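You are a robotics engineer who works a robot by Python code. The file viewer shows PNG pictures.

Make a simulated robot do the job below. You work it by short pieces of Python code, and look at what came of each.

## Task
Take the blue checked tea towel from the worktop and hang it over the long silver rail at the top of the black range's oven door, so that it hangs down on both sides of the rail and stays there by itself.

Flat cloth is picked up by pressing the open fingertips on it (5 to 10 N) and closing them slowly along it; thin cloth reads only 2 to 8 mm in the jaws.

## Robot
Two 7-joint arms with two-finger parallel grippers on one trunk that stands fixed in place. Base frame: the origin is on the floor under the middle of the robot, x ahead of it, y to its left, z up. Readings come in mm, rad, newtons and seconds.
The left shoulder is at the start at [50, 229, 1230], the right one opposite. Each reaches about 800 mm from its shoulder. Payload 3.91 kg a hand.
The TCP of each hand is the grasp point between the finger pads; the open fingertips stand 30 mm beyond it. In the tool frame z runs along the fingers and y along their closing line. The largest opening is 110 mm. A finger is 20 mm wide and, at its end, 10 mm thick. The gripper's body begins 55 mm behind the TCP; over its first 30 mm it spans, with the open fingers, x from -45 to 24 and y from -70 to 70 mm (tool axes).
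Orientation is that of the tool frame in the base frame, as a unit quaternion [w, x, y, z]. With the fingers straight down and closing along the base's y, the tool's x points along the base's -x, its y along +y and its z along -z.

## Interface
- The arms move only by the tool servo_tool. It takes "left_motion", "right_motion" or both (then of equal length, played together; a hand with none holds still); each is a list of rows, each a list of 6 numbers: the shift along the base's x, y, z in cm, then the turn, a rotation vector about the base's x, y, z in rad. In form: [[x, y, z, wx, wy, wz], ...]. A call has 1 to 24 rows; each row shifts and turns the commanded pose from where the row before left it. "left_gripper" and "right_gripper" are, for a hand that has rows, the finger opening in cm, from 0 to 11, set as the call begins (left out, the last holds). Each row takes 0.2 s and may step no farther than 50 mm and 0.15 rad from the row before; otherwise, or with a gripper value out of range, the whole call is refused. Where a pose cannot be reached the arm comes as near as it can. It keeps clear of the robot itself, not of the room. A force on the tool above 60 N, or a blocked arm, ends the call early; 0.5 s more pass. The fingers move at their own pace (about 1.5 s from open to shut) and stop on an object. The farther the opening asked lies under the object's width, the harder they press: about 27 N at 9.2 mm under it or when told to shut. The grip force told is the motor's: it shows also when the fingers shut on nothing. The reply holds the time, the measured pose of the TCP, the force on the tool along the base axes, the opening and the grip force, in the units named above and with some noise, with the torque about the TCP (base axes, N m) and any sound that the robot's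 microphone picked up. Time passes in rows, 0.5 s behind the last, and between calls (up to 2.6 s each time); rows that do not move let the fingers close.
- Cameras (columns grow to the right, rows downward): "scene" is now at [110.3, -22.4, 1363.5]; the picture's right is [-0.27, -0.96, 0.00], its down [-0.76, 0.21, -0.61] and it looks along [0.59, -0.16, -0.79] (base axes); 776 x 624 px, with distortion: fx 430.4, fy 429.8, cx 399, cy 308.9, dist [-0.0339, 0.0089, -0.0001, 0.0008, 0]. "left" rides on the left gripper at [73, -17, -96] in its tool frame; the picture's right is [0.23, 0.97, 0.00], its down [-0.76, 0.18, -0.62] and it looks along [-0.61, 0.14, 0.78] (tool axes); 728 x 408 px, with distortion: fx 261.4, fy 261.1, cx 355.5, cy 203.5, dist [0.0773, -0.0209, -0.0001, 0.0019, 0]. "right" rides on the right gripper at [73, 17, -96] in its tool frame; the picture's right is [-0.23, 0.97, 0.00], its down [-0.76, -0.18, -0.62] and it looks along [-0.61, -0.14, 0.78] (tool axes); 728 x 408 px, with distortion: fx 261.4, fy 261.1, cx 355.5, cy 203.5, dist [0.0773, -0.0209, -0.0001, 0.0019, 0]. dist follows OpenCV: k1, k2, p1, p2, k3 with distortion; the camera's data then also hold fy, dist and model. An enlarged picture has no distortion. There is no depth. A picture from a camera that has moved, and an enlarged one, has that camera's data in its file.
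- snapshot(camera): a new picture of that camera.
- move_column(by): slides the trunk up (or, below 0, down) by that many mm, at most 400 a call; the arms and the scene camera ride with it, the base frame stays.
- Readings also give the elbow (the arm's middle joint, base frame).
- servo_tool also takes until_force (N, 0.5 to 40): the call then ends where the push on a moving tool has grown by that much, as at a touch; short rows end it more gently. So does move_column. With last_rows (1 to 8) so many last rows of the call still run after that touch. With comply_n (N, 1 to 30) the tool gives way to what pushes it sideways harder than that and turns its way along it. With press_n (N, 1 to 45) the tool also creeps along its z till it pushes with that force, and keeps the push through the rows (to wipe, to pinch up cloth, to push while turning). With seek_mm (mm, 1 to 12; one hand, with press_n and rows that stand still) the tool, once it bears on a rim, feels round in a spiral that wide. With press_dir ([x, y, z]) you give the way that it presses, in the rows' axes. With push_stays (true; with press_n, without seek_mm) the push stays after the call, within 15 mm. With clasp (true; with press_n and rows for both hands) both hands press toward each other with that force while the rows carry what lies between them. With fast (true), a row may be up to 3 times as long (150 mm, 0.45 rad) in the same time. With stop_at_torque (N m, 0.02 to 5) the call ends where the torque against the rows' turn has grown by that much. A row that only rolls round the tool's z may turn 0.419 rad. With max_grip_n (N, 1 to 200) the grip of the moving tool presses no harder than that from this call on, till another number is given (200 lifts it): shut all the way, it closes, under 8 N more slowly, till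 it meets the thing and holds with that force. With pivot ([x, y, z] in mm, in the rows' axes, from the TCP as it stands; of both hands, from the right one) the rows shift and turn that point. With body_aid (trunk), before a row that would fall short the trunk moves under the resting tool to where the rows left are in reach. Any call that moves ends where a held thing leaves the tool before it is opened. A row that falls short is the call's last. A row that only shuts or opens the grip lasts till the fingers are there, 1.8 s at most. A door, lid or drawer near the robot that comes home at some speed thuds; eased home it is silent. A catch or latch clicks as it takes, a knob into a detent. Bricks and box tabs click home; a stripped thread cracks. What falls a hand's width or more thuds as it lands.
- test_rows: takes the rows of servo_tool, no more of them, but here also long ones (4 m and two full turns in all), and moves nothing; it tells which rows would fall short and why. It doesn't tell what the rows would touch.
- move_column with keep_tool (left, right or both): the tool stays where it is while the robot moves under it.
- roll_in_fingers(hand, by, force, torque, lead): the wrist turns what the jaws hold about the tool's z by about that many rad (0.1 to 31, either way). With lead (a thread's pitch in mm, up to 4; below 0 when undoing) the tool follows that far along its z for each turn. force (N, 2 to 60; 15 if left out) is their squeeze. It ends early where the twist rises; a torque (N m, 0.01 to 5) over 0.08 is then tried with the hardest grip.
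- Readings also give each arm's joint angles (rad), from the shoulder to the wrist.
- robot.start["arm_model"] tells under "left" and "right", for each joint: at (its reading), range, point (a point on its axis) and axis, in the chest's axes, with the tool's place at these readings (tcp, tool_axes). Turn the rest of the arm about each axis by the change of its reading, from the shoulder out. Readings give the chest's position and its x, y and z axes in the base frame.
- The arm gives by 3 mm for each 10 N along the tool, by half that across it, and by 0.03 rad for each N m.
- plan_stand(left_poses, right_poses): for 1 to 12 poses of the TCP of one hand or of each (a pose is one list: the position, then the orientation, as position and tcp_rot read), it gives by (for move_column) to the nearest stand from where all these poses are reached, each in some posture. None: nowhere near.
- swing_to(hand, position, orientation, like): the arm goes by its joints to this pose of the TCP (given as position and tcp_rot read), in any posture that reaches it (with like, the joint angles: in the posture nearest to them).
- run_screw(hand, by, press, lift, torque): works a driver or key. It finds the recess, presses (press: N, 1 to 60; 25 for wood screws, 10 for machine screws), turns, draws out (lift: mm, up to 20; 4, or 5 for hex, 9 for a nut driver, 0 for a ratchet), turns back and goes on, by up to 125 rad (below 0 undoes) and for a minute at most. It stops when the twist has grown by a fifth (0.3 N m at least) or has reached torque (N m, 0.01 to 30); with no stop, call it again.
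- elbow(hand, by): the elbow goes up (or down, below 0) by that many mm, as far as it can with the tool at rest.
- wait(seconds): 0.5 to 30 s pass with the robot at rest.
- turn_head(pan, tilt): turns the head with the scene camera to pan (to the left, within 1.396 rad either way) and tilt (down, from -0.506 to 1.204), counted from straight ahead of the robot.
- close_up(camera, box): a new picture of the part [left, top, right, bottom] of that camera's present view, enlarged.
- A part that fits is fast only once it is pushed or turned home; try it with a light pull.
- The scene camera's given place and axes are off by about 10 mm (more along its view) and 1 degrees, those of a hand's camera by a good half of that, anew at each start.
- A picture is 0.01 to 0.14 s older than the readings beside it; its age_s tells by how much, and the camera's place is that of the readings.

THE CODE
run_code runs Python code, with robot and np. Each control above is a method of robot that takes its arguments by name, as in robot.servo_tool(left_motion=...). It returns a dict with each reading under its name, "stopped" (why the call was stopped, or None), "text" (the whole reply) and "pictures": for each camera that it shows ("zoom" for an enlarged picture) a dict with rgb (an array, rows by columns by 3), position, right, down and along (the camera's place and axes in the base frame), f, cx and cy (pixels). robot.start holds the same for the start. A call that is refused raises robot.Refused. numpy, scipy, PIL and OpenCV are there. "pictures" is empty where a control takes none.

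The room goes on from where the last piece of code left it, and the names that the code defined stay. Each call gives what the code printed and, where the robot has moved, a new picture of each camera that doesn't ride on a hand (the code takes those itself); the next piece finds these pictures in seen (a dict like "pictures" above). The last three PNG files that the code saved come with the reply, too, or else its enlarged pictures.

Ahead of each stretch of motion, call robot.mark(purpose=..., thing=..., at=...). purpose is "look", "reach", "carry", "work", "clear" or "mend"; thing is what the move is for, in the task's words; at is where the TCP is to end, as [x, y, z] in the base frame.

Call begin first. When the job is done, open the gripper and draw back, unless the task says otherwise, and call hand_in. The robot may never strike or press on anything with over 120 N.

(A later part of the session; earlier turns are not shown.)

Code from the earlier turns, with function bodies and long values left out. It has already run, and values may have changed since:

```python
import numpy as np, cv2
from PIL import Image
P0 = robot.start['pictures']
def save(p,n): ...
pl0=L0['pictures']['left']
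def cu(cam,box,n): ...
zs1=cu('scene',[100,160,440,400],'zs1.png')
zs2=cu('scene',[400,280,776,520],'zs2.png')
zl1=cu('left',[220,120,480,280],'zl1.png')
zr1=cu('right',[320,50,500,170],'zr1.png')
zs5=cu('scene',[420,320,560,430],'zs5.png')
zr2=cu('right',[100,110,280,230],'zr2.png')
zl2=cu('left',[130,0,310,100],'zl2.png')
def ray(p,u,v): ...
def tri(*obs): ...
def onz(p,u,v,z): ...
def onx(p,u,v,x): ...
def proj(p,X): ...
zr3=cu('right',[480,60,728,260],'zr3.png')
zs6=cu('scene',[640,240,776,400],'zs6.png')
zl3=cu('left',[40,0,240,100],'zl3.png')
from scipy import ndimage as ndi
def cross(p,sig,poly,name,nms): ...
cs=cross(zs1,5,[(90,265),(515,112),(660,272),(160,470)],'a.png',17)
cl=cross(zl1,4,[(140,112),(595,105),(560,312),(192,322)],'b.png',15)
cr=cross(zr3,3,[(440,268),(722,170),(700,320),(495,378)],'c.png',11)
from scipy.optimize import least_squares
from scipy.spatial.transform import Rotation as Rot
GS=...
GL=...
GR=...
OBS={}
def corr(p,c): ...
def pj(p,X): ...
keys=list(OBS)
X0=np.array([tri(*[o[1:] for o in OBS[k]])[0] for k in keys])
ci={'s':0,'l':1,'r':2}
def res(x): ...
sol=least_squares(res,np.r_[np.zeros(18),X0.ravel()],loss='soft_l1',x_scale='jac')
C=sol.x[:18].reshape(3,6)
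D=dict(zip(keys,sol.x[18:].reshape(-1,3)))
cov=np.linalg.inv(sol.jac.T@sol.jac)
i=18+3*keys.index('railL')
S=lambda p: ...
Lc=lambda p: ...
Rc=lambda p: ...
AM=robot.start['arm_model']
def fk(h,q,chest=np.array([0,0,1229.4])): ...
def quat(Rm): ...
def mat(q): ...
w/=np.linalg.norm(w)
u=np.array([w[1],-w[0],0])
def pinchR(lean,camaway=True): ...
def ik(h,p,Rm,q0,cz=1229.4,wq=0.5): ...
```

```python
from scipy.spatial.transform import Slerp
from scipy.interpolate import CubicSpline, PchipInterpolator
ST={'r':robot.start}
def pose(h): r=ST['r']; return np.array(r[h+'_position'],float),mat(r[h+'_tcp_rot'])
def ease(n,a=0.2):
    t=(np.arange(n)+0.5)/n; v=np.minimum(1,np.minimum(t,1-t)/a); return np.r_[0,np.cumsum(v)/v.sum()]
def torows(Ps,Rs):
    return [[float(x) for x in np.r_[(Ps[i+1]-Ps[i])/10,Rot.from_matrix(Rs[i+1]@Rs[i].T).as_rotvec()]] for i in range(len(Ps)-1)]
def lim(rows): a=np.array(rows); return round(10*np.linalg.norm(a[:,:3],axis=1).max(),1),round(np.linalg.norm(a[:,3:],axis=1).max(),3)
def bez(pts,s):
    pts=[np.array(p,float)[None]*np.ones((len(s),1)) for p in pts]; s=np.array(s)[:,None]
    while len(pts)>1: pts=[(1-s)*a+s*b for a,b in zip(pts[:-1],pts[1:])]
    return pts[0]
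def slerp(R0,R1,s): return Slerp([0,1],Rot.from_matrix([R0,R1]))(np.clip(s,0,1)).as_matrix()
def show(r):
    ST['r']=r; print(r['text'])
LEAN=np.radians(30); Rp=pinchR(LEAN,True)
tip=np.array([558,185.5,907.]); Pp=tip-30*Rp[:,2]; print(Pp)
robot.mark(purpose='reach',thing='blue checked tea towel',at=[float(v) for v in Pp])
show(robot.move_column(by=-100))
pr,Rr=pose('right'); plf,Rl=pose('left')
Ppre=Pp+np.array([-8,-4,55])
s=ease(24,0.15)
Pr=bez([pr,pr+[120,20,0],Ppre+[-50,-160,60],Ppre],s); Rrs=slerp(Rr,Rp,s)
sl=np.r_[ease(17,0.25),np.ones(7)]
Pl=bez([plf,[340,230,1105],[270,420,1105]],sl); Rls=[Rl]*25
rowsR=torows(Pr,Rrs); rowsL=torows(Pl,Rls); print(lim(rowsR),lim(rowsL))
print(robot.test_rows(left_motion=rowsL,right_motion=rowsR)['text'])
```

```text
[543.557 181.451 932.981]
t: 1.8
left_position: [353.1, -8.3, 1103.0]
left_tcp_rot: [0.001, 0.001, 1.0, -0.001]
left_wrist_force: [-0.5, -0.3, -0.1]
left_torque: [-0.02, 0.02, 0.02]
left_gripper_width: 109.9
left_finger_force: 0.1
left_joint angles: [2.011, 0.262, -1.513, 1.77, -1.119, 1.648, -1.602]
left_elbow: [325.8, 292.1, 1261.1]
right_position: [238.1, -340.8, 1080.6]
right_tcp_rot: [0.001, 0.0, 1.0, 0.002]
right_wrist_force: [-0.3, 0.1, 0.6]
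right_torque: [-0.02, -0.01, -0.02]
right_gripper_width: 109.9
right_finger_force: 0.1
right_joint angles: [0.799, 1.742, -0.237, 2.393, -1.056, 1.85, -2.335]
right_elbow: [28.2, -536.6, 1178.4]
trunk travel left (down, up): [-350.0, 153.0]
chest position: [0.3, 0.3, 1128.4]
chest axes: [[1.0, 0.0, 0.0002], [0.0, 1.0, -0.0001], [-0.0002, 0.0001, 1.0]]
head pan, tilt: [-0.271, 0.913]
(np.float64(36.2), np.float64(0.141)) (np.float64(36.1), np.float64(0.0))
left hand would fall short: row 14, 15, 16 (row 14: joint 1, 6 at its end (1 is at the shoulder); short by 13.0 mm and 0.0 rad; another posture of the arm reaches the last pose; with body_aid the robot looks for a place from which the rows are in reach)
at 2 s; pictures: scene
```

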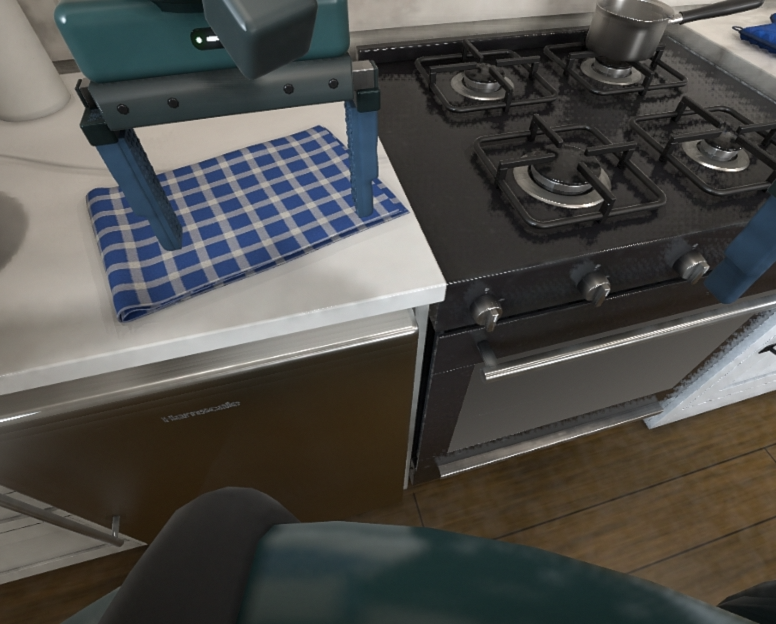

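```python
for tgt,yaw in (([290,400,1030],0.0),([290,400,1030],0.7),([310,400,1050],0.7)):
    Pl=bez([plf,[350,230,1070],tgt],sl); Rls=slerp(Rl,Rot.from_rotvec([0,0,yaw]).as_matrix()@Rl,sl)
    rowsL=torows(Pl,Rls); print(tgt,yaw,lim(rowsL),robot.test_rows(left_motion=rowsL,right_motion=rowsR)['text'])
ys1=cu('scene',[430,260,630,410],'ys1.png')
ys2=cu('scene',[70,110,420,340],'ys2.png')
yr1=cu('right',[270,70,490,200],'yr1.png')
```

```text
[290, 400, 1030] 0.0 (np.float64(35.8), np.float64(0.0)) every row is in reach
[290, 400, 1030] 0.7 (np.float64(35.8), np.float64(0.055)) every row is in reach
[310, 400, 1050] 0.7 (np.float64(35.7), np.float64(0.055)) every row is in reach
ys1.png (628, 776, 3) {'position': array([ 110.1,  -22.3, 1264.2]), 'right': array([-0.267, -0.964,  0.   ]), 'down': array([-0.762,  0.211, -0.612]), 'along': array([ 0.59 , -0.164, -0.791]), 'f': 1651.7, 'cx': -119.1, 'cy': 212.7, 'age_s': 0.036}
ys2.png (628, 776, 3) {'position': array([ 110.1,  -22.3, 1264.2]), 'right': array([-0.267, -0.964,  0.   ]), 'down': array([-0.762,  0.211, -0.612]), 'along': array([ 0.59 , -0.164, -0.791]), 'f': 932.2, 'cx': 730.2, 'cy': 500.6, 'age_s': 0.036}
yr1.png (409, 728, 3) {'position': array([ 166.1, -324.1, 1176.3]), 'right': array([0.226, 0.974, 0.   ]), 'down': array([ 0.761, -0.177,  0.624]), 'along': array([ 0.608, -0.141, -0.781]), 'f': 836.5, 'cx': 289.0, 'cy': 419.5, 'age_s': 0.033}
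at 2 s; pictures: scene, ys1.png, ys2.png, yr1.png
```

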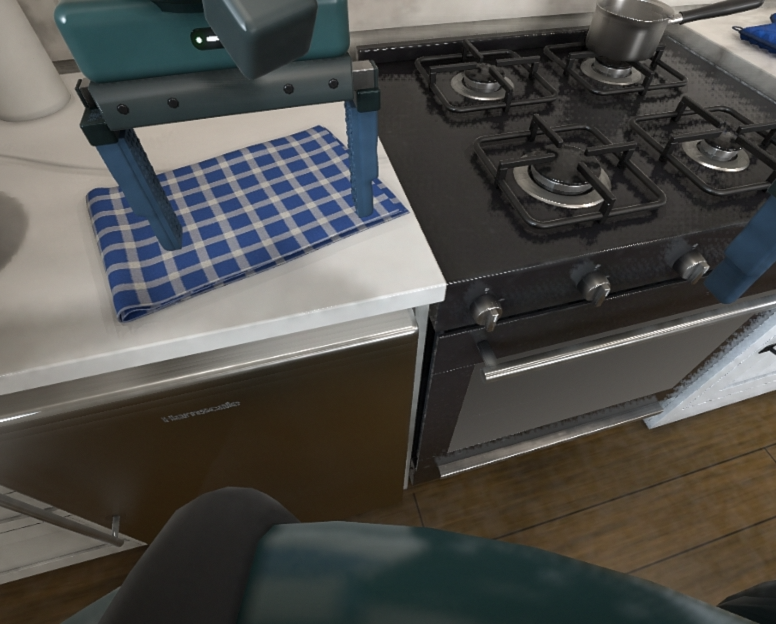

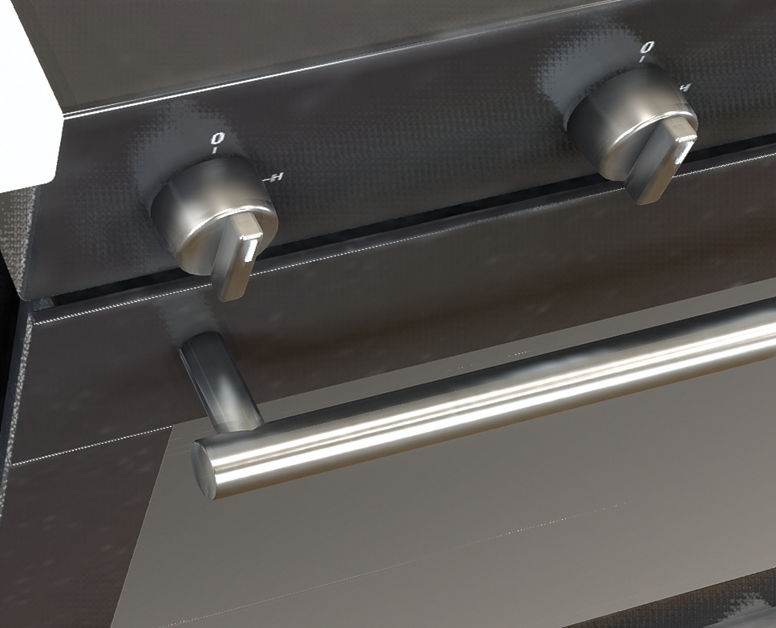

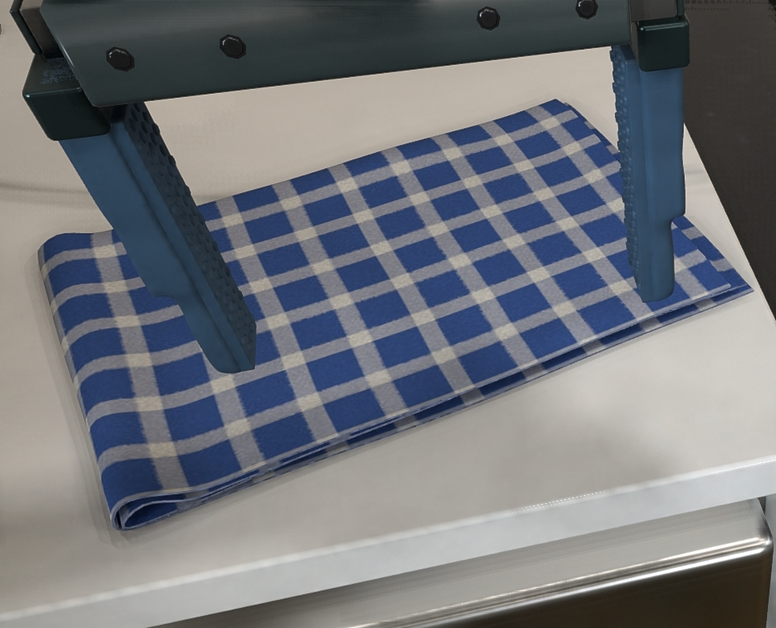

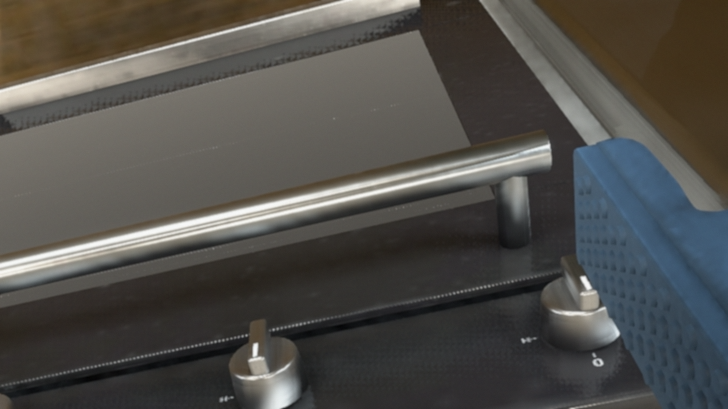

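```python
Pl=bez([plf,[350,230,1070],[290,400,1030]],sl); Rls=[Rl]*25
rowsL=torows(Pl,Rls)
robot.mark(purpose='reach',thing='blue checked tea towel',at=[float(v) for v in Pp])
r=robot.servo_tool(left_motion=rowsL,right_motion=rowsR,right_gripper=6.6); show(r)
print(Ppre,quat(Rp))
pr1=robot.snapshot(camera='right')['pictures']['right']; save(pr1,'r1.png')
pl1=robot.snapshot(camera='left')['pictures']['left']; save(pl1,'l1.png')
```

```text
t: 8.3
left_position: [290.6, 399.1, 1029.2]
left_tcp_rot: [0.001, 0.0, 1.0, 0.0]
left_wrist_force: [0.4, -0.1, 0.0]
left_torque: [-0.01, 0.0, -0.01]
left_gripper_width: 109.9
left_finger_force: 0.0
left_joint angles: [1.848, 1.665, -1.497, 2.217, -1.375, 1.864, -2.562]
left_elbow: [39.8, 540.1, 1129.0]
right_position: [536.7, 179.9, 987.9]
right_tcp_rot: [-0.037, 0.956, 0.132, 0.259]
right_wrist_force: [0.3, 0.5, 0.3]
right_torque: [-0.01, 0.01, 0.02]
right_gripper_width: 65.6
right_finger_force: 0.0
right_joint angles: [1.564, -0.26, -1.48, 1.038, -2.077, 1.37, 1.051]
right_elbow: [344.9, -130.5, 1131.6]
left joints allow a turn about the tool's z of: [0.349, -5.411]
right joints allow a turn about the tool's z of: [2.269, -4.014]
trunk travel left (down, up): [-350.0, 153.0]
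chest position: [-0.6, 0.6, 1129.8]
chest axes: [[1.0, 0.0, 0.0], [0.0, 1.0, -0.0002], [0.0, 0.0002, 1.0]]
head pan, tilt: [-0.271, 0.913]
[535.557 177.451 987.981] [-0.035264746626177824, 0.9569177370911163, 0.1316098261249388, 0.256405334876582]
at 8 s; pictures: scene, r1.png, l1.png
```

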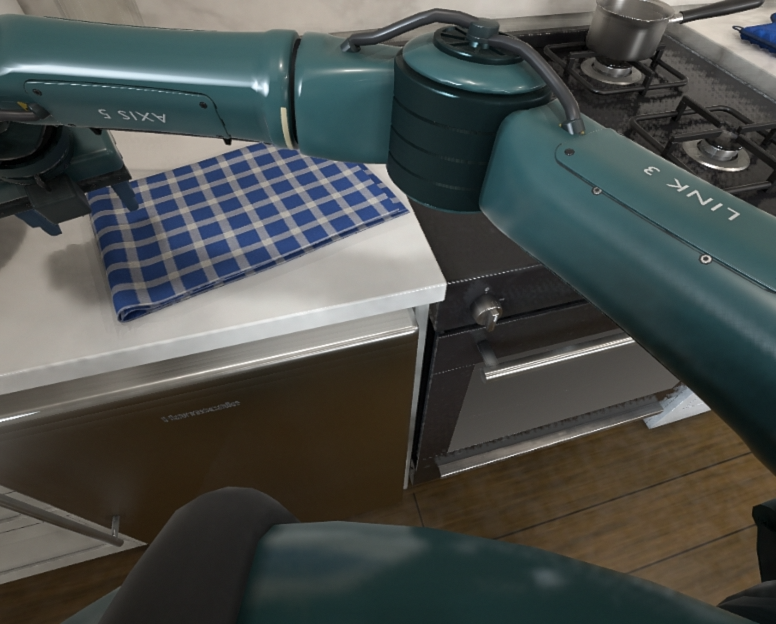

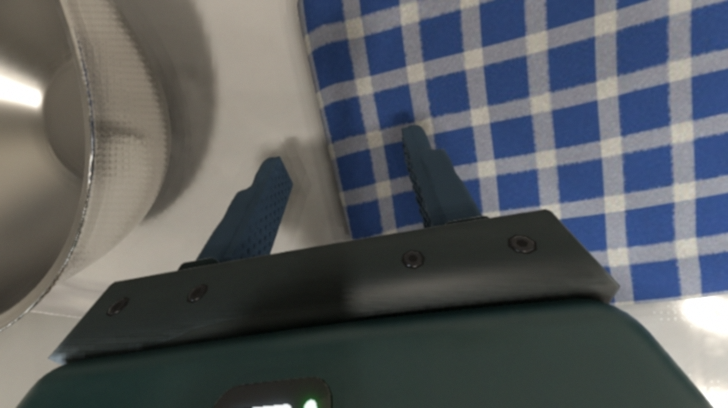

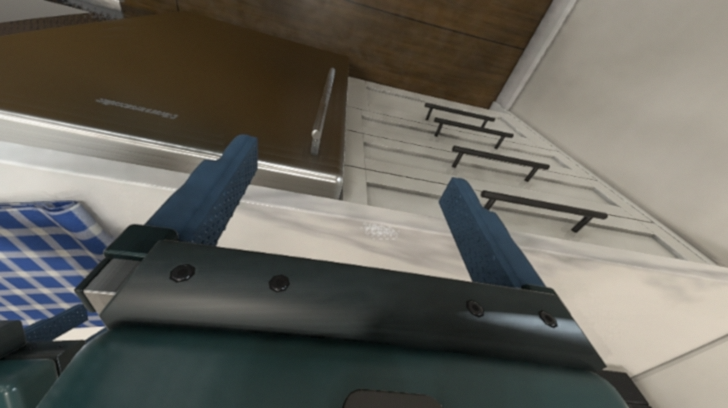

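```python
def Bm(p): return np.stack([p['right'],p['down'],p['along']],1)
def corrl(p,c):
    B=Bm(p); B2=B@Rot.from_rotvec(c[3:]).as_matrix(); q=dict(p); q['position']=np.array(p['position'])+B@c[:3]
    q['right'],q['down'],q['along']=B2.T; return q
CL=np.array([np.r_[Bm(p).T@c[:3],Bm(p).T@c[3:]] for p,c in zip((zs1,zl1,zr1),C)])
def undist_obs(p,uu,vv):
    K=np.array([[p['f'],0,p['cx']],[0,p['fy'],p['cy']],[0,0,1]])
    x,y=cv2.undistortPoints(np.array([[[uu,vv]]],float),K,np.array(p['dist']))[0,0]
    return x*p['f']+p['cx'],y*p['f']+p['cy']
def refine(p,uv,sig,rad):
    g=ndi.gaussian_filter(p['rgb'][...,0].astype(float),sig); uu,vv=np.round(uv).astype(int)
    if uu<rad+2 or vv<rad+2 or uu>g.shape[1]-rad-3 or vv>g.shape[0]-rad-3: return None
    W=g[vv-rad:vv+rad+1,uu-rad:uu+rad+1]; a,b=np.unravel_index(W.argmax(),W.shape)
    if a in(0,2*rad) or b in(0,2*rad): return None
    v_,u_=vv-rad+a,uu-rad+b
    return np.array([u_+0.5*(g[v_,u_-1]-g[v_,u_+1])/(g[v_,u_-1]-2*g[v_,u_]+g[v_,u_+1]),v_+0.5*(g[v_-1,u_]-g[v_+1,u_])/(g[v_-1,u_]-2*g[v_,u_]+g[v_+1,u_])])
out=cv2.resize(pr1['rgb'],None,fx=2,fy=2); new={}
for k in keys:
    if isinstance(k,tuple):
        uv=proj(corrl(pr1,CL[2]),D[k])[0]
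        cv2.circle(out,tuple(int(2*t) for t in uv),3,(255,0,0),-1)
        f=refine(pr1,uv,4.5,12)
        if f is not None and f[1]<205 and not(395<f[0]<490 and f[1]>110):
            new[k]=f; cv2.circle(out,tuple(int(2*t) for t in f),3,(0,255,0),-1); cv2.putText(out,'%d,%d'%k[1:],tuple(int(2*t)+4 for t in f),0,0.5,(255,255,0),1)
Image.fromarray(out).save('a.png')
```

```text
at 8 s; pictures: a.png
```

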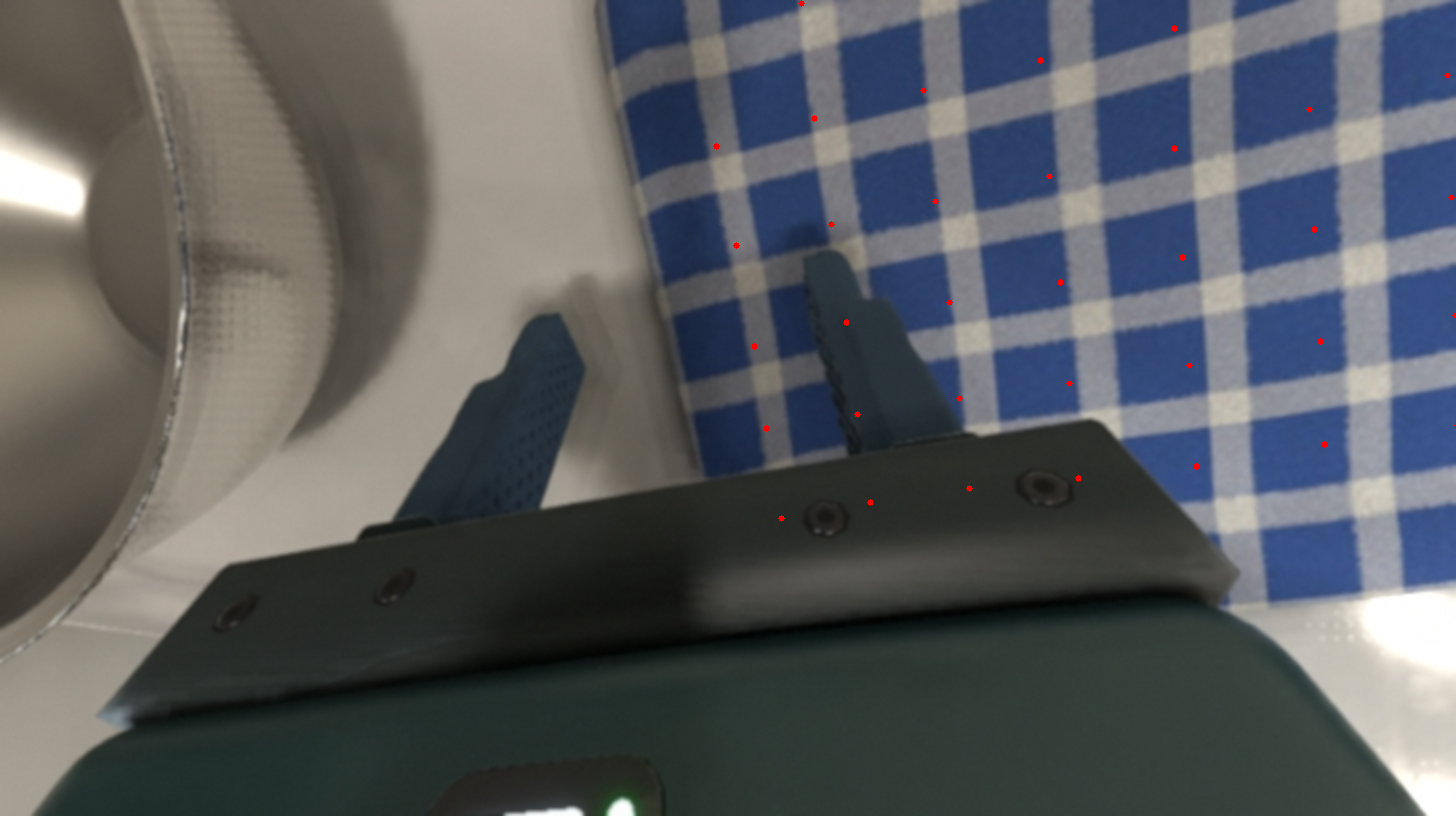

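```python
man={(0,0):(707,57),(0,1):(728,172),(0,2):(750,278),(0,3):(766,377),(1,0):(820,25),(1,1):(833,148),(2,1):(948,118),(2,2):(959,230),(2,3):(972,337),(3,1):(1074,85),(3,2):(1080,207),(3,3):(1091,317),(4,1):(1211,48),(4,2):(1215,175),(4,3):(1222,295),(4,4):(1230,408),(4,5):(1238,515),(5,2):(1359,139),(5,3):(1364,264),(5,4):(1369,382),(5,5):(1375,495)}
pr1u={k:v for k,v in pr1.items() if k not in('dist','model')}
for (i,j),uv in man.items():
    f=refine(pr1,np.array(uv)/2,4.5,6)
    if f is None: f=np.array(uv)/2-0.25
    OBS[('g',i,j)].append(('r',pr1u,*undist_obs(pr1,*f)))
OBS['railL']+=[('s',ys1,204,469),('r',yr1,549,150)]
OBS['k1']+=[('s',ys1,250,250),('r',yr1,585,283)]
OBS['k1o']+=[('s',ys1,217,139),('r',yr1,597,362)]
OBS['k2']+=[('s',ys1,682,152),('r',yr1,255,350)]
OBS['door']+=[('s',ys1,34,323)]
OBS['glass']+=[('s',ys1,173,426)]
OBS['postL']+=[('s',ys1,200,346),('r',yr1,514,238)]
OBS['cc']+=[('s',ys1,64,120)]
OBS['k2o']=[('s',ys1,647,48),('s',zs2,348,134),('l',zl3,131,178)]
def fit(extra=None):
    global keys,CL,D
    keys=list(OBS); X0=np.array([tri(*[(corrl(o[1],CL[ci[o[0]]]),o[2],o[3]) for o in OBS[k]])[0] for k in keys])
    rows=[(n,ci[c],p['position'],Bm(p),p['f'],p['cx'],p['cy'],uu,vv,0.5*p['f']/(430 if c=='s' else 261)*(1 if isinstance(k,tuple) else 1.3)*(2.5 if p is pr1u else 1),p.get('fy',p['f'])) for n,k in enumerate(keys) for c,p,uu,vv in OBS[k]]
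    N,Ci,Po,B,F,CX,CY,U,V,SG,FY=[np.array(t) for t in zip(*rows)]
    gi=[n for n,k in enumerate(keys) if isinstance(k,tuple) and k[1]>=2 and 1<=k[2]<=4]
    def res(x):
        Cc=x[:18].reshape(3,6); X=x[18:].reshape(-1,3); Rm=Rot.from_rotvec(Cc[:,3:]).as_matrix()
        Y=np.einsum('nji,nj->ni',B,X[N]-Po)-Cc[Ci,:3]; Y=np.einsum('nji,nj->ni',Rm[Ci],Y)
        Dd=dict(zip(keys,X)); zz=X[gi,2]
        r=[(F*Y[:,0]/Y[:,2]+CX-U)/SG,(F*Y[:,1]/Y[:,2]+CY-V)/SG,(Cc[:,:3]/np.array([[6,6,9],[3.5,3.5,5],[3.5,3.5,5]])).ravel(),(Cc[:,3:]/np.array([[.01],[.006],[.006]])).ravel(),(zz-zz.mean())/1.5,
           [Dd['railL'][2]-Dd['railR'][2],Dd['k1'][2]-Dd['k2'][2],Dd['k1'][2]-Dd['k3'][2],Dd['k1'][2]-Dd['k4'][2],Dd['k1o'][2]-Dd['k3o'][2],Dd['k1o'][2]-Dd['k2o'][2],Dd['hand1'][2]-Dd['hand2'][2]]]
        if extra: r.append(extra(Dd,zz.mean()))
        return np.concatenate(r)
    sol=least_squares(res,np.r_[CL.ravel(),X0.ravel()],loss='soft_l1',x_scale='jac')
    CL=sol.x[:18].reshape(3,6); D=dict(zip(keys,sol.x[18:].reshape(-1,3)))
    print(CL,np.sqrt(np.mean(sol.fun**2)))
    for k in keys:
        if not isinstance(k,tuple) or (k[1] in(0,1,4,8) and k[2] in (0,2,4)): print(k,D[k].round(1))
fit()
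S=lambda p:corrl(p,CL[0]); Lc=lambda p:corrl(p,CL[1]); Rc=lambda p:corrl(p,CL[2])
```

```text
[[-60.938  89.574 -11.852   0.175   0.117   0.003]
 [ 75.633 -43.338  -2.02   -0.132  -0.157  -0.039]
 [ 10.343 -72.649 -64.488  -0.196  -0.126   0.002]] 16.274778702435786
('g', 0, 0) [539.7 173.  854.9]
('g', 1, 0) [548.7 134.9 857.3]
('g', 4, 0) [568.   16.3 877.2]
('g', 8, 0) [ 603.9 -140.2  900.6]
('g', 0, 2) [612.  185.  870.3]
('g', 1, 2) [624.3 147.9 869.3]
('g', 4, 2) [648.9  31.1 885.7]
('g', 8, 2) [ 701.6 -128.8  896. ]
('g', 0, 4) [692.6 202.9 875.9]
('g', 1, 4) [702.8 164.7 878.3]
('g', 4, 4) [713.1  46.5 902.5]
('g', 8, 4) [ 801.1 -118.3  895.9]
railL [ 427.5 -284.8  657.3]
railR [  417.  -1255.9   657.2]
k1 [ 422.9 -266.5  801.6]
k1o [ 460.7 -267.7  824. ]
k2 [ 422.9 -469.8  802.1]
k3 [ 427.7 -688.2  801.7]
k3o [ 468.5 -692.9  824.1]
k4 [ 430.  -928.   801.5]
door [ 488.2 -223.2  704.7]
glass [ 503.6 -326.3  586.2]
cc [ 432.6 -182.   871.3]
postL [ 483.8 -311.1  669.3]
postR [  492.3 -1235.9   655.3]
lowL [ 582.9 -399.9  -60.9]
hand1 [  597.9 -1931.7   242.9]
hand2 [  514.8 -1478.2   242.8]
k2o [ 461.3 -474.1  824.3]
at 8 s; pictures: none, as the robot has not moved
```

```python
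for k in list(OBS): OBS[k]=[o for o in OBS[k] if o[1] is not pr1u]
OBS[('g',0,5)]=[('l',zl1,*cl[47])]
for (i,j),uv in man.items():
    f=refine(pr1,np.array(uv)/2,4.5,6)
    if f is None: f=np.array(uv)/2-0.25
    OBS[('g',i,5-j)].append(('r',pr1u,*undist_obs(pr1,*f)))
CL=np.array([np.r_[Bm(p).T@c[:3],Bm(p).T@c[3:]] for p,c in zip((zs1,zl1,zr1),C)])
fit()
for uv in [(300,5),(310,45),(322,95),(334,145),(344,200),(351,234)]:
    print(uv,onz(Rc(pr1),*uv,D[('g',1,2)][2]+2))
```

```text
[[ 1.899 -8.246 16.189  0.001  0.015 -0.011]
 [-1.328 -4.238 -3.771  0.001  0.008  0.002]
 [ 7.653  3.347  1.373 -0.008 -0.005  0.002]] 0.7239843219329676
('g', 0, 0) [468.3 144.1 923.2]
('g', 1, 0) [477.7 112.3 920.7]
('g', 4, 0) [502.7  13.  921.8]
('g', 8, 0) [ 542.9 -117.7  922. ]
('g', 0, 2) [532.7 160.1 925.1]
('g', 1, 2) [542.7 128.5 920.8]
('g', 4, 2) [568.4  30.1 920.9]
('g', 8, 2) [608.6 -98.8 921. ]
('g', 0, 4) [597.8 178.6 923.5]
('g', 1, 4) [607.9 146.9 920.6]
('g', 4, 4) [633.5  48.7 921.6]
('g', 8, 4) [674.8 -82.3 921. ]
railL [ 367.8 -223.8  742.4]
railR [ 370.  -883.4  742.4]
k1 [ 391.1 -231.1  839.3]
k1o [ 424.3 -230.5  855.9]
k2 [ 391.9 -387.4  839.4]
k3 [ 394.8 -545.1  839.5]
k3o [ 426.4 -544.4  855.8]
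k4 [ 396.1 -702.6  839.3]
door [ 420.5 -175.   776.7]
glass [ 419.5 -243.8  678.4]
cc [ 400.3 -163.9  911.4]
postL [ 417.6 -244.1  738.9]
postR [ 423.4 -872.   729.4]
lowL [ 396.  -232.6  179.1]
hand1 [  463.3 -1250.4   426.7]
hand2 [ 402.3 -999.   426.6]
k2o [ 425.  -387.5  855.8]
(300, 5) [642.9 223.  922.8]
(310, 45) [621.  215.8 922.8]
(322, 95) [591.6 206.6 922.8]
(334, 145) [560.  196.6 922.8]
(344, 200) [522.3 187.1 922.8]
(351, 234) [497.9 180.3 922.8]
at 8 s; pictures: none, as the robot has not moved
```

```python
zt=D[('g',1,2)][2]
nl=onz(S(zs1),143,517,zt+2); fl=onz(S(zs1),58,256,zt+2); print('near left',nl,'far left',fl,'far right',onz(S(zs1),521,94,zt),'near right',onz(S(zs1),680,286,zt),onz(S(zs1),700,291,zt-3))
print('nose',onz(S(zs1),91,368,zt+2),onz(Lc(zl1),590,210,zt+2))
pr,Rr=pose('right'); sc=seen['scene']
def drawpts(p,pts,col,out,k):
    for uv in proj(p,np.array(pts)): cv2.circle(out,tuple(int(round(k*t+k/2-.5)) for t in uv),3,col,-1)
ft=[pr+Rr@np.array([sx*9,sy*32.8,30]) for sx in(-1,1) for sy in(-1,1)]
out=cv2.resize(pr1['rgb'],None,fx=2,fy=2,interpolation=cv2.INTER_CUBIC)
drawpts(pr1,ft,(255,0,0),out,2); drawpts(Rc(pr1),ft,(0,255,0),out,2)
nose=(nl+fl)/2; 
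Image.fromarray(out).save('a.png')
out=cv2.resize(sc['rgb'][150:330,:240],None,fx=4,fy=4,interpolation=cv2.INTER_CUBIC)
for p,col in((sc,(255,0,0)),(S(sc),(0,255,0))):
    for uv in proj(p,np.array(ft)): cv2.circle(out,(int(4*uv[0]+1.5),int(4*(uv[1]-150)+1.5)),3,col,-1)
Image.fromarray(out).save('b.png')
out=cv2.resize(P0['scene']['rgb'][150:330,100:420],None,fx=4,fy=4,interpolation=cv2.INTER_CUBIC)
p0=np.array(robot.start['left_position']); R0_=mat(robot.start['left_tcp_rot']); ft0=[p0+R0_@np.array([sx*9,sy*55,30]) for sx in(-1,1) for sy in(-1,1)]
for p,col in((P0['scene'],(255,0,0)),(S(P0['scene']),(0,255,0))):
    for uv in proj(p,np.array(ft0)): cv2.circle(out,(int(4*(uv[0]-100)+1.5),int(4*(uv[1]-150)+1.5)),3,col,-1)
Image.fromarray(out).save('c.png')
```

```text
near left [431.7 161.6 922.8] far left [639.  223.1 922.8] far right [735.7 -82.1 920.8] near right [ 519.7 -144.2  920.8] [ 515.3 -155.8  917.8]
nose [540.  195.5 922.8] [530.4 191.  922.8]
at 8 s; pictures: a.png, b.png, c.png
```

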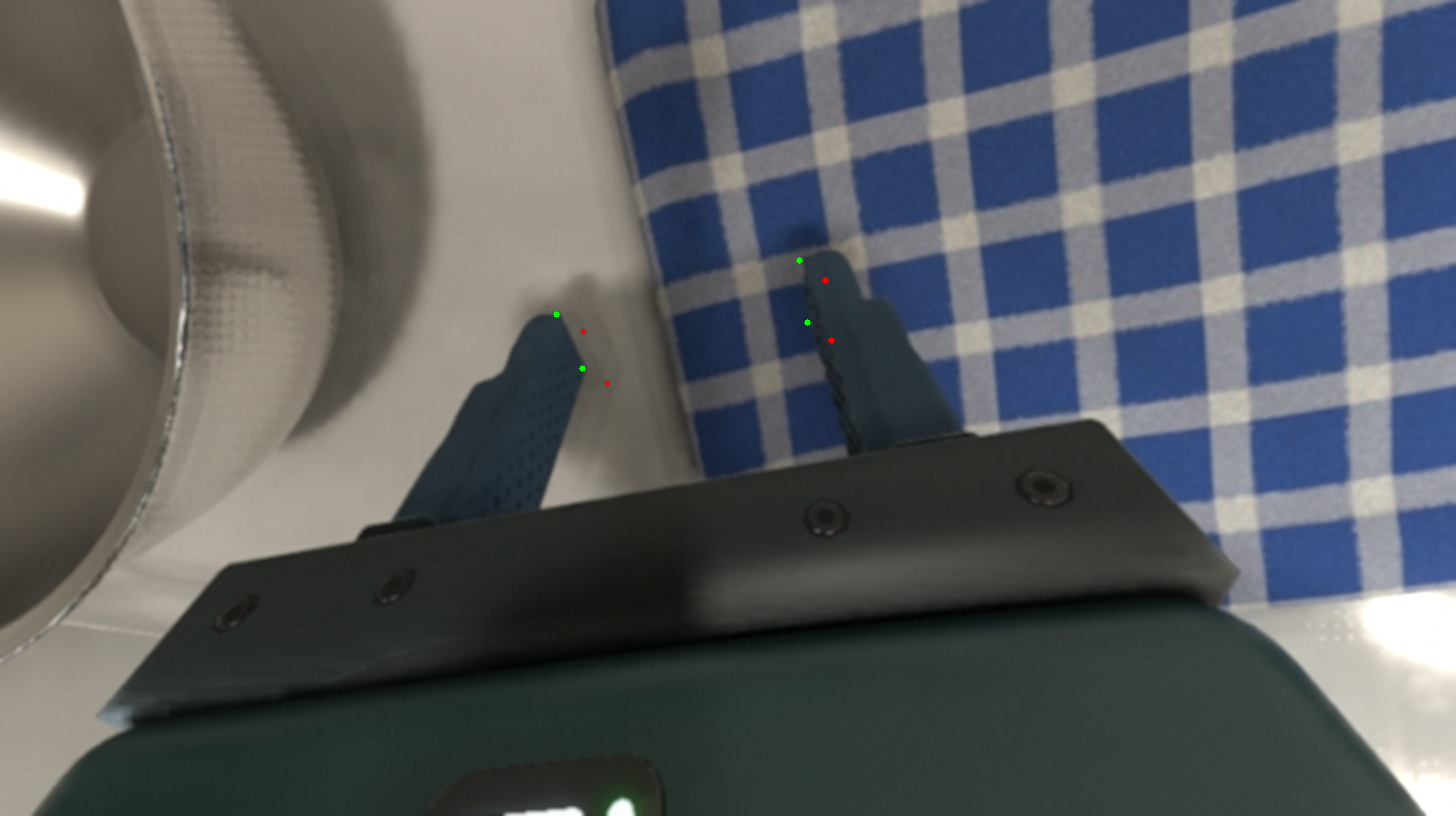

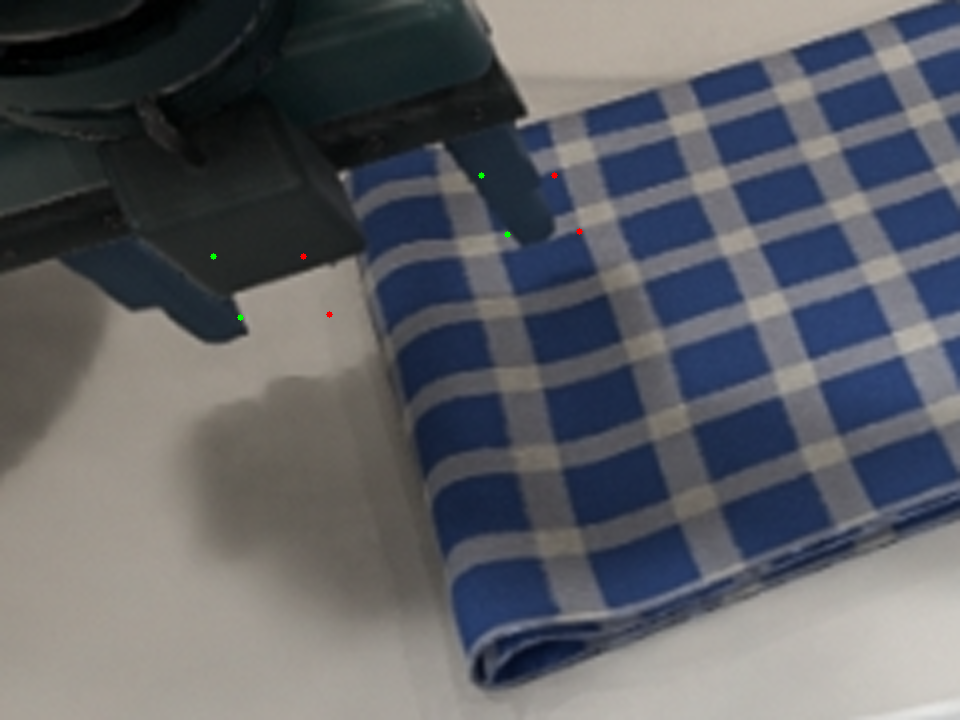

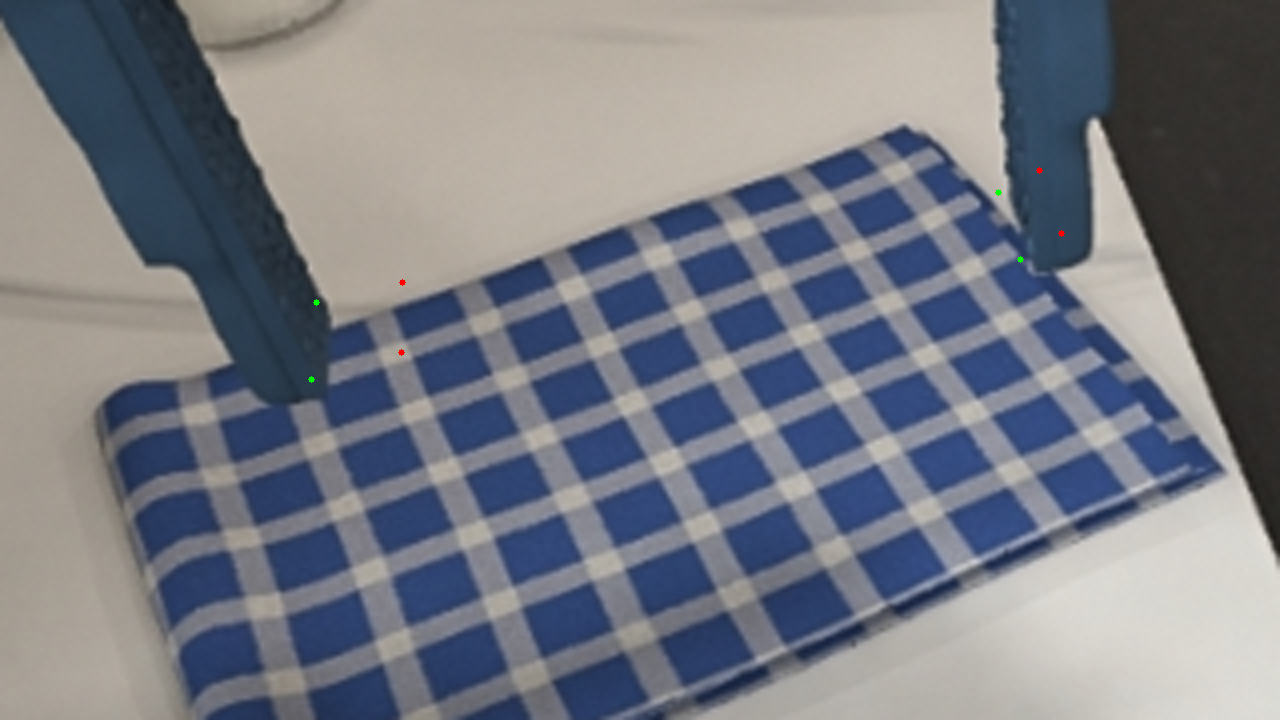

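```python
LEAN=np.radians(22); Rp=Rot.from_rotvec(-0.015*w).as_matrix()@pinchR(LEAN,True)
tip=np.array([546.0,166.3,923.0]); Pp=tip-30*Rp[:,2]; print(Pp)
pr,Rr=pose('right'); s=ease(5,0.3)
Pr=bez([pr,Pp+[0,0,24],Pp+[0,0,9]],s); rows=torows(Pr,slerp(Rr,Rp,s))
rows2=[[0,0,-0.3,0,0,0]]*7
print(lim(rows),robot.test_rows(right_motion=rows+rows2)['text'])
t=robot.test_rows(right_motion=rows+rows2)['text']
if 'every row' in t:
    robot.mark(purpose='reach',thing='blue checked tea towel',at=[float(v) for v in Pp])
    r=robot.servo_tool(right_motion=rows+rows2,until_force=4); show(r); print(r['stopped'])
    pr2=robot.snapshot(camera='right')['pictures']['right']; save(pr2,'r1.png')
    z=cu('scene',[40,160,240,340],'z.png')
```

```text
[535.066 163.668 950.812]
(np.float64(10.1), np.float64(0.04)) every row is in reach
t: 11.3
left_position: [290.4, 399.0, 1029.2]
left_tcp_rot: [0.001, 0.0, 1.0, 0.0]
left_wrist_force: [0.0, 0.2, -0.5]
left_torque: [0.02, -0.02, 0.02]
left_gripper_width: 109.9
left_finger_force: 0.0
left_joint angles: [1.848, 1.667, -1.497, 2.217, -1.375, 1.864, -2.562]
left_elbow: [39.8, 540.1, 1129.0]
right_position: [533.0, 161.7, 952.9]
right_tcp_rot: [-0.019, 0.972, 0.138, 0.189]
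right_wrist_force: [0.5, -0.6, 1.6]
right_torque: [-0.05, 0.0, 0.0]
right_gripper_width: 65.6
right_finger_force: 0.1
right_joint angles: [1.517, -0.262, -1.48, 0.963, -1.995, 1.415, 0.956]
right_elbow: [344.5, -129.7, 1113.0]
right joints allow a turn about the tool's z of: [2.094, -4.014]
trunk travel left (down, up): [-350.0, 153.0]
chest position: [-0.7, 0.5, 1129.7]
chest axes: [[1.0, 0.0, 0.0001], [0.0, 1.0, 0.0], [-0.0001, 0.0, 1.0]]
head pan, tilt: [-0.271, 0.913]
stopped in row 10 (right hand): the force on the tool changed by as much as was asked; the commanded pose now lies on the row's line, as far along as the tool got
stopped in row 10 (right hand): the force on the tool changed by as much as was asked; the commanded pose now lies on the row's line, as far along as the tool got
z.png (628, 776, 3) {'position': array([ 110.2,  -22.5, 1263.5]), 'right': array([-0.267, -0.964, -0.   ]), 'down': array([-0.762,  0.211, -0.612]), 'along': array([ 0.59 , -0.163, -0.791]), 'f': 1465.7, 'cx': 1287.0, 'cy': 519.9, 'age_s': 0.015}
at 11 s; pictures: scene, r1.png, z.png
```

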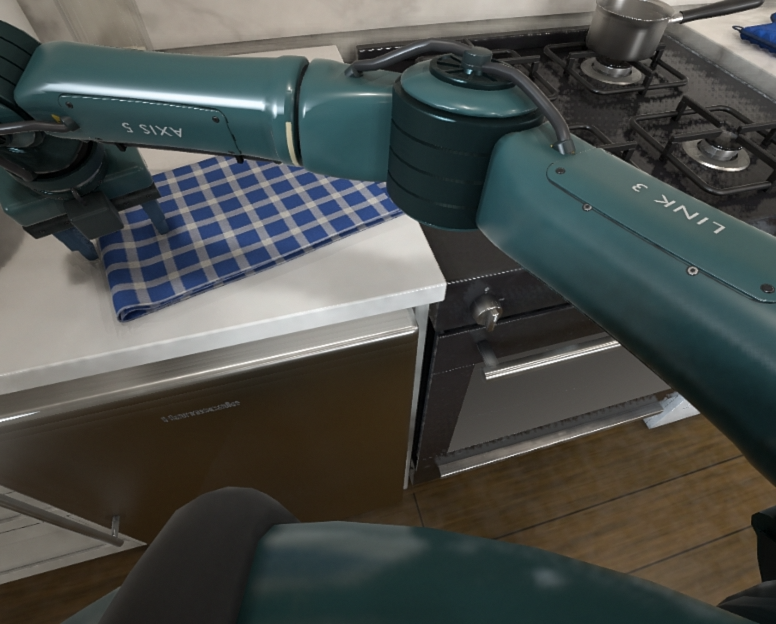

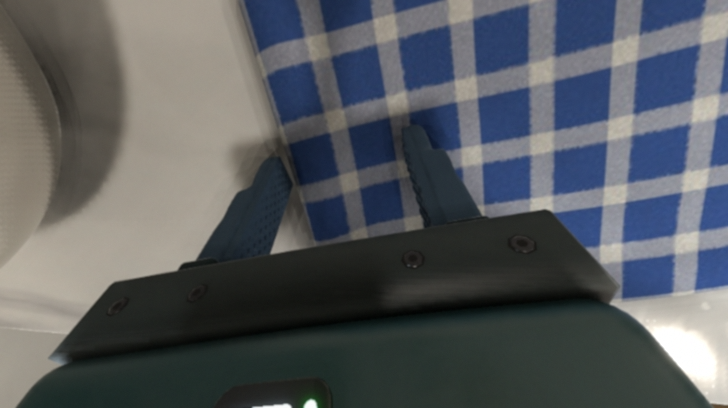

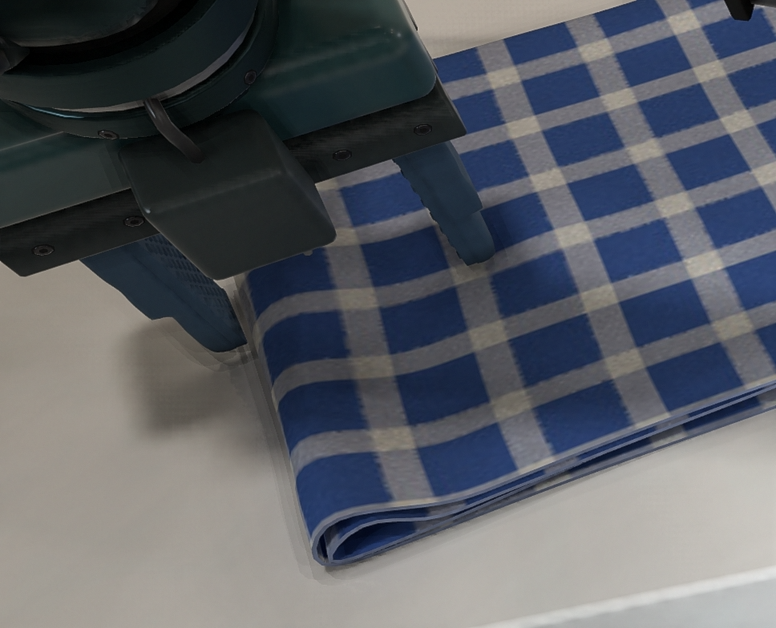

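```python
robot.mark(purpose='reach',thing='blue checked tea towel',at=[533,162,951])
Z=[[0,0,0,0,0,0]]
r=robot.servo_tool(right_motion=Z*3,press_n=7,press_dir=[0,0,-1]); ST['r']=r; print(r['right_position'],r['right_wrist_force'],r['right_torque'],r['stopped'])
r=robot.servo_tool(right_motion=Z*3,press_n=7,press_dir=[0,0,-1],right_gripper=3.4); ST['r']=r; print(r['right_position'],r['right_wrist_force'],r['right_torque'],r['right_gripper_width'],r['stopped'])
pr2=robot.snapshot(camera='right')['pictures']['right']; save(pr2,'r1.png')
z=cu('scene',[40,160,240,340],'z.png')
```

```text
[534.2, 161.4, 954.2] [-0.6, 0.4, 6.9] [-0.17, -0.06, 0.01] None
[535.4, 161.5, 954.4] [1.5, -1.3, 6.7] [-0.14, -0.07, 0.02] 34.3 None
z.png (628, 776, 3) {'position': array([ 109.7,  -22.8, 1263.6]), 'right': array([-0.267, -0.964, -0.001]), 'down': array([-0.762,  0.211, -0.612]), 'along': array([ 0.59 , -0.163, -0.791]), 'f': 1465.7, 'cx': 1287.0, 'cy': 519.9, 'age_s': 0.037}
at 13 s; pictures: scene, r1.png, z.png
```

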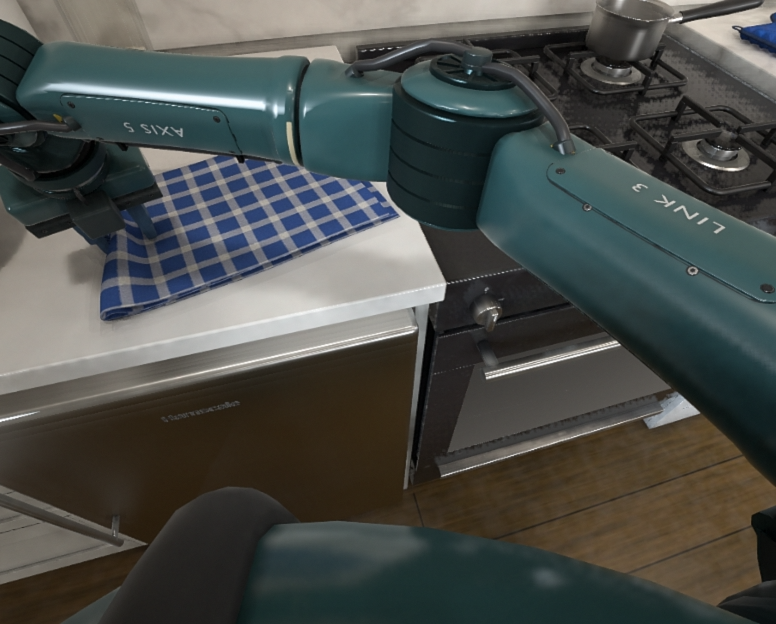

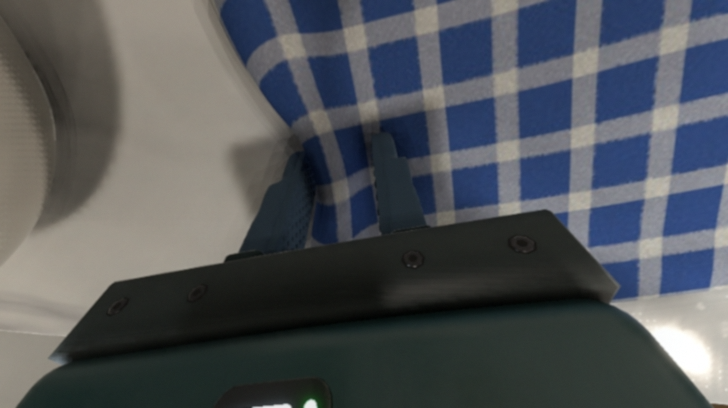

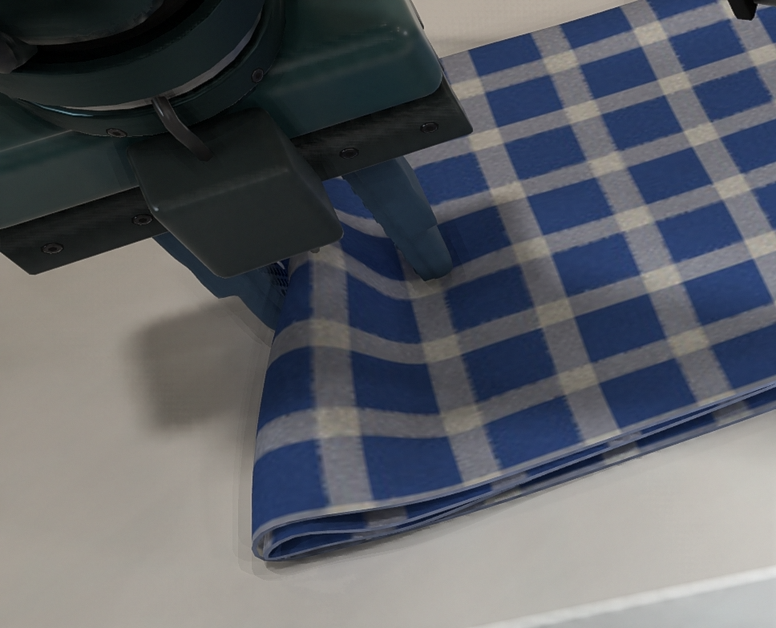

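```python
r=robot.servo_tool(right_motion=Z*4,press_n=7,press_dir=[0,0,-1],right_gripper=0); ST['r']=r; print(r['right_position'],r['right_wrist_force'],r['right_torque'],r['right_gripper_width'],r['right_finger_force'],r['stopped'])
pr2=robot.snapshot(camera='right')['pictures']['right']; save(pr2,'r1.png')
z=cu('scene',[40,160,240,340],'z.png')
```

```text
[534.7, 161.0, 953.8] [0.9, 2.3, 6.7] [0.01, -0.02, 0.01] 10.0 25.2 None
z.png (628, 776, 3) {'position': array([ 109.7,  -22.5, 1263.6]), 'right': array([-0.267, -0.964, -0.   ]), 'down': array([-0.762,  0.211, -0.612]), 'along': array([ 0.59 , -0.163, -0.791]), 'f': 1465.7, 'cx': 1287.0, 'cy': 519.9, 'age_s': 0.042}
at 15 s; pictures: scene, r1.png, z.png
```

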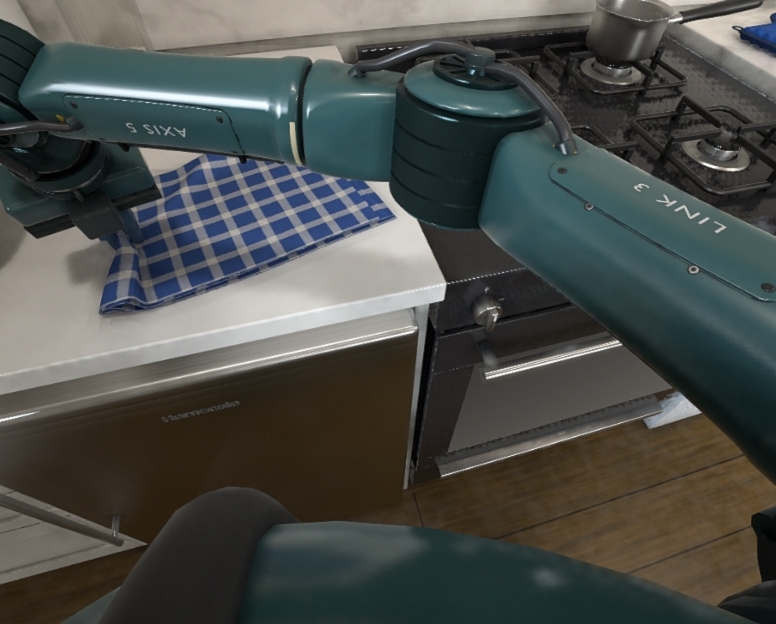

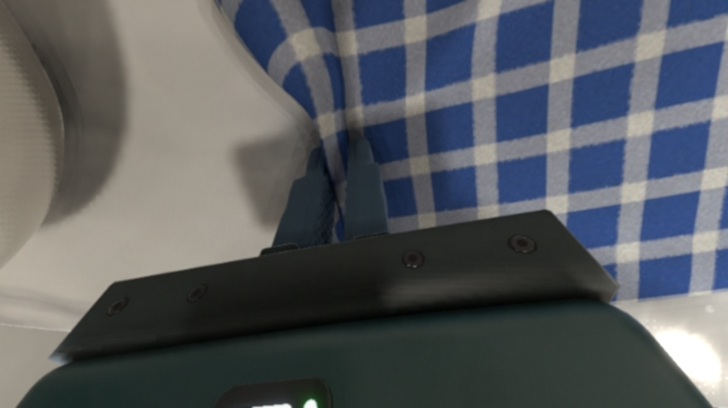

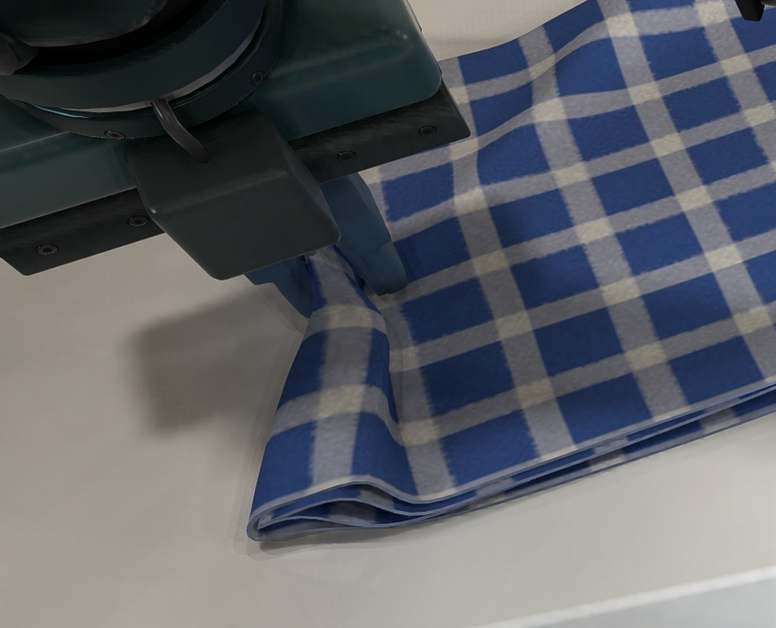

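```python
pr,Rr=pose('right'); s=ease(16,0.3)
Pe=np.array([490,-60,1250.])
Pr=bez([pr,pr+[0,-10,120],Pe+[20,90,-30],Pe],s); rows=torows(Pr,[Rr]*17)
t=robot.test_rows(right_motion=rows)['text']; print(lim(rows),t)
if 'every row' in t:
    robot.mark(purpose='carry',thing='blue checked tea towel',at=[400,-390,1000])
    r=robot.servo_tool(right_motion=rows); show(r)
    pr3=robot.snapshot(camera='right')['pictures']['right']; save(pr3,'r1.png')
    pl3=robot.snapshot(camera='left')['pictures']['left']; save(pl3,'l1.png')
```

```text
(np.float64(37.8), np.float64(0.0)) every row is in reach
t: 18.6
left_position: [290.7, 399.0, 1029.2]
left_tcp_rot: [0.001, 0.0, 1.0, 0.0]
left_wrist_force: [0.2, 0.4, -0.1]
left_torque: [-0.02, 0.02, 0.04]
left_gripper_width: 109.9
left_finger_force: 0.1
left_joint angles: [1.85, 1.665, -1.496, 2.217, -1.374, 1.866, -2.56]
left_elbow: [43.0, 539.6, 1126.9]
right_position: [490.0, -58.4, 1248.3]
right_tcp_rot: [-0.017, 0.973, 0.134, 0.187]
right_wrist_force: [-0.9, 0.0, -0.6]
right_torque: [0.05, 0.0, 0.02]
right_gripper_width: 6.3
right_finger_force: 15.4
right_joint angles: [2.107, 0.339, -1.361, 1.36, -1.424, 1.789, 0.805]
right_elbow: [305.5, -314.2, 1284.1]
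right joints allow a turn about the tool's z of: [2.269, -3.665]
trunk travel left (down, up): [-350.0, 153.0]
chest position: [-0.5, 0.8, 1128.6]
chest axes: [[1.0, 0.0, -0.0001], [0.0, 1.0, 0.0], [0.0001, 0.0, 1.0]]
head pan, tilt: [-0.271, 0.913]
at 19 s; pictures: scene, r1.png, l1.png
```

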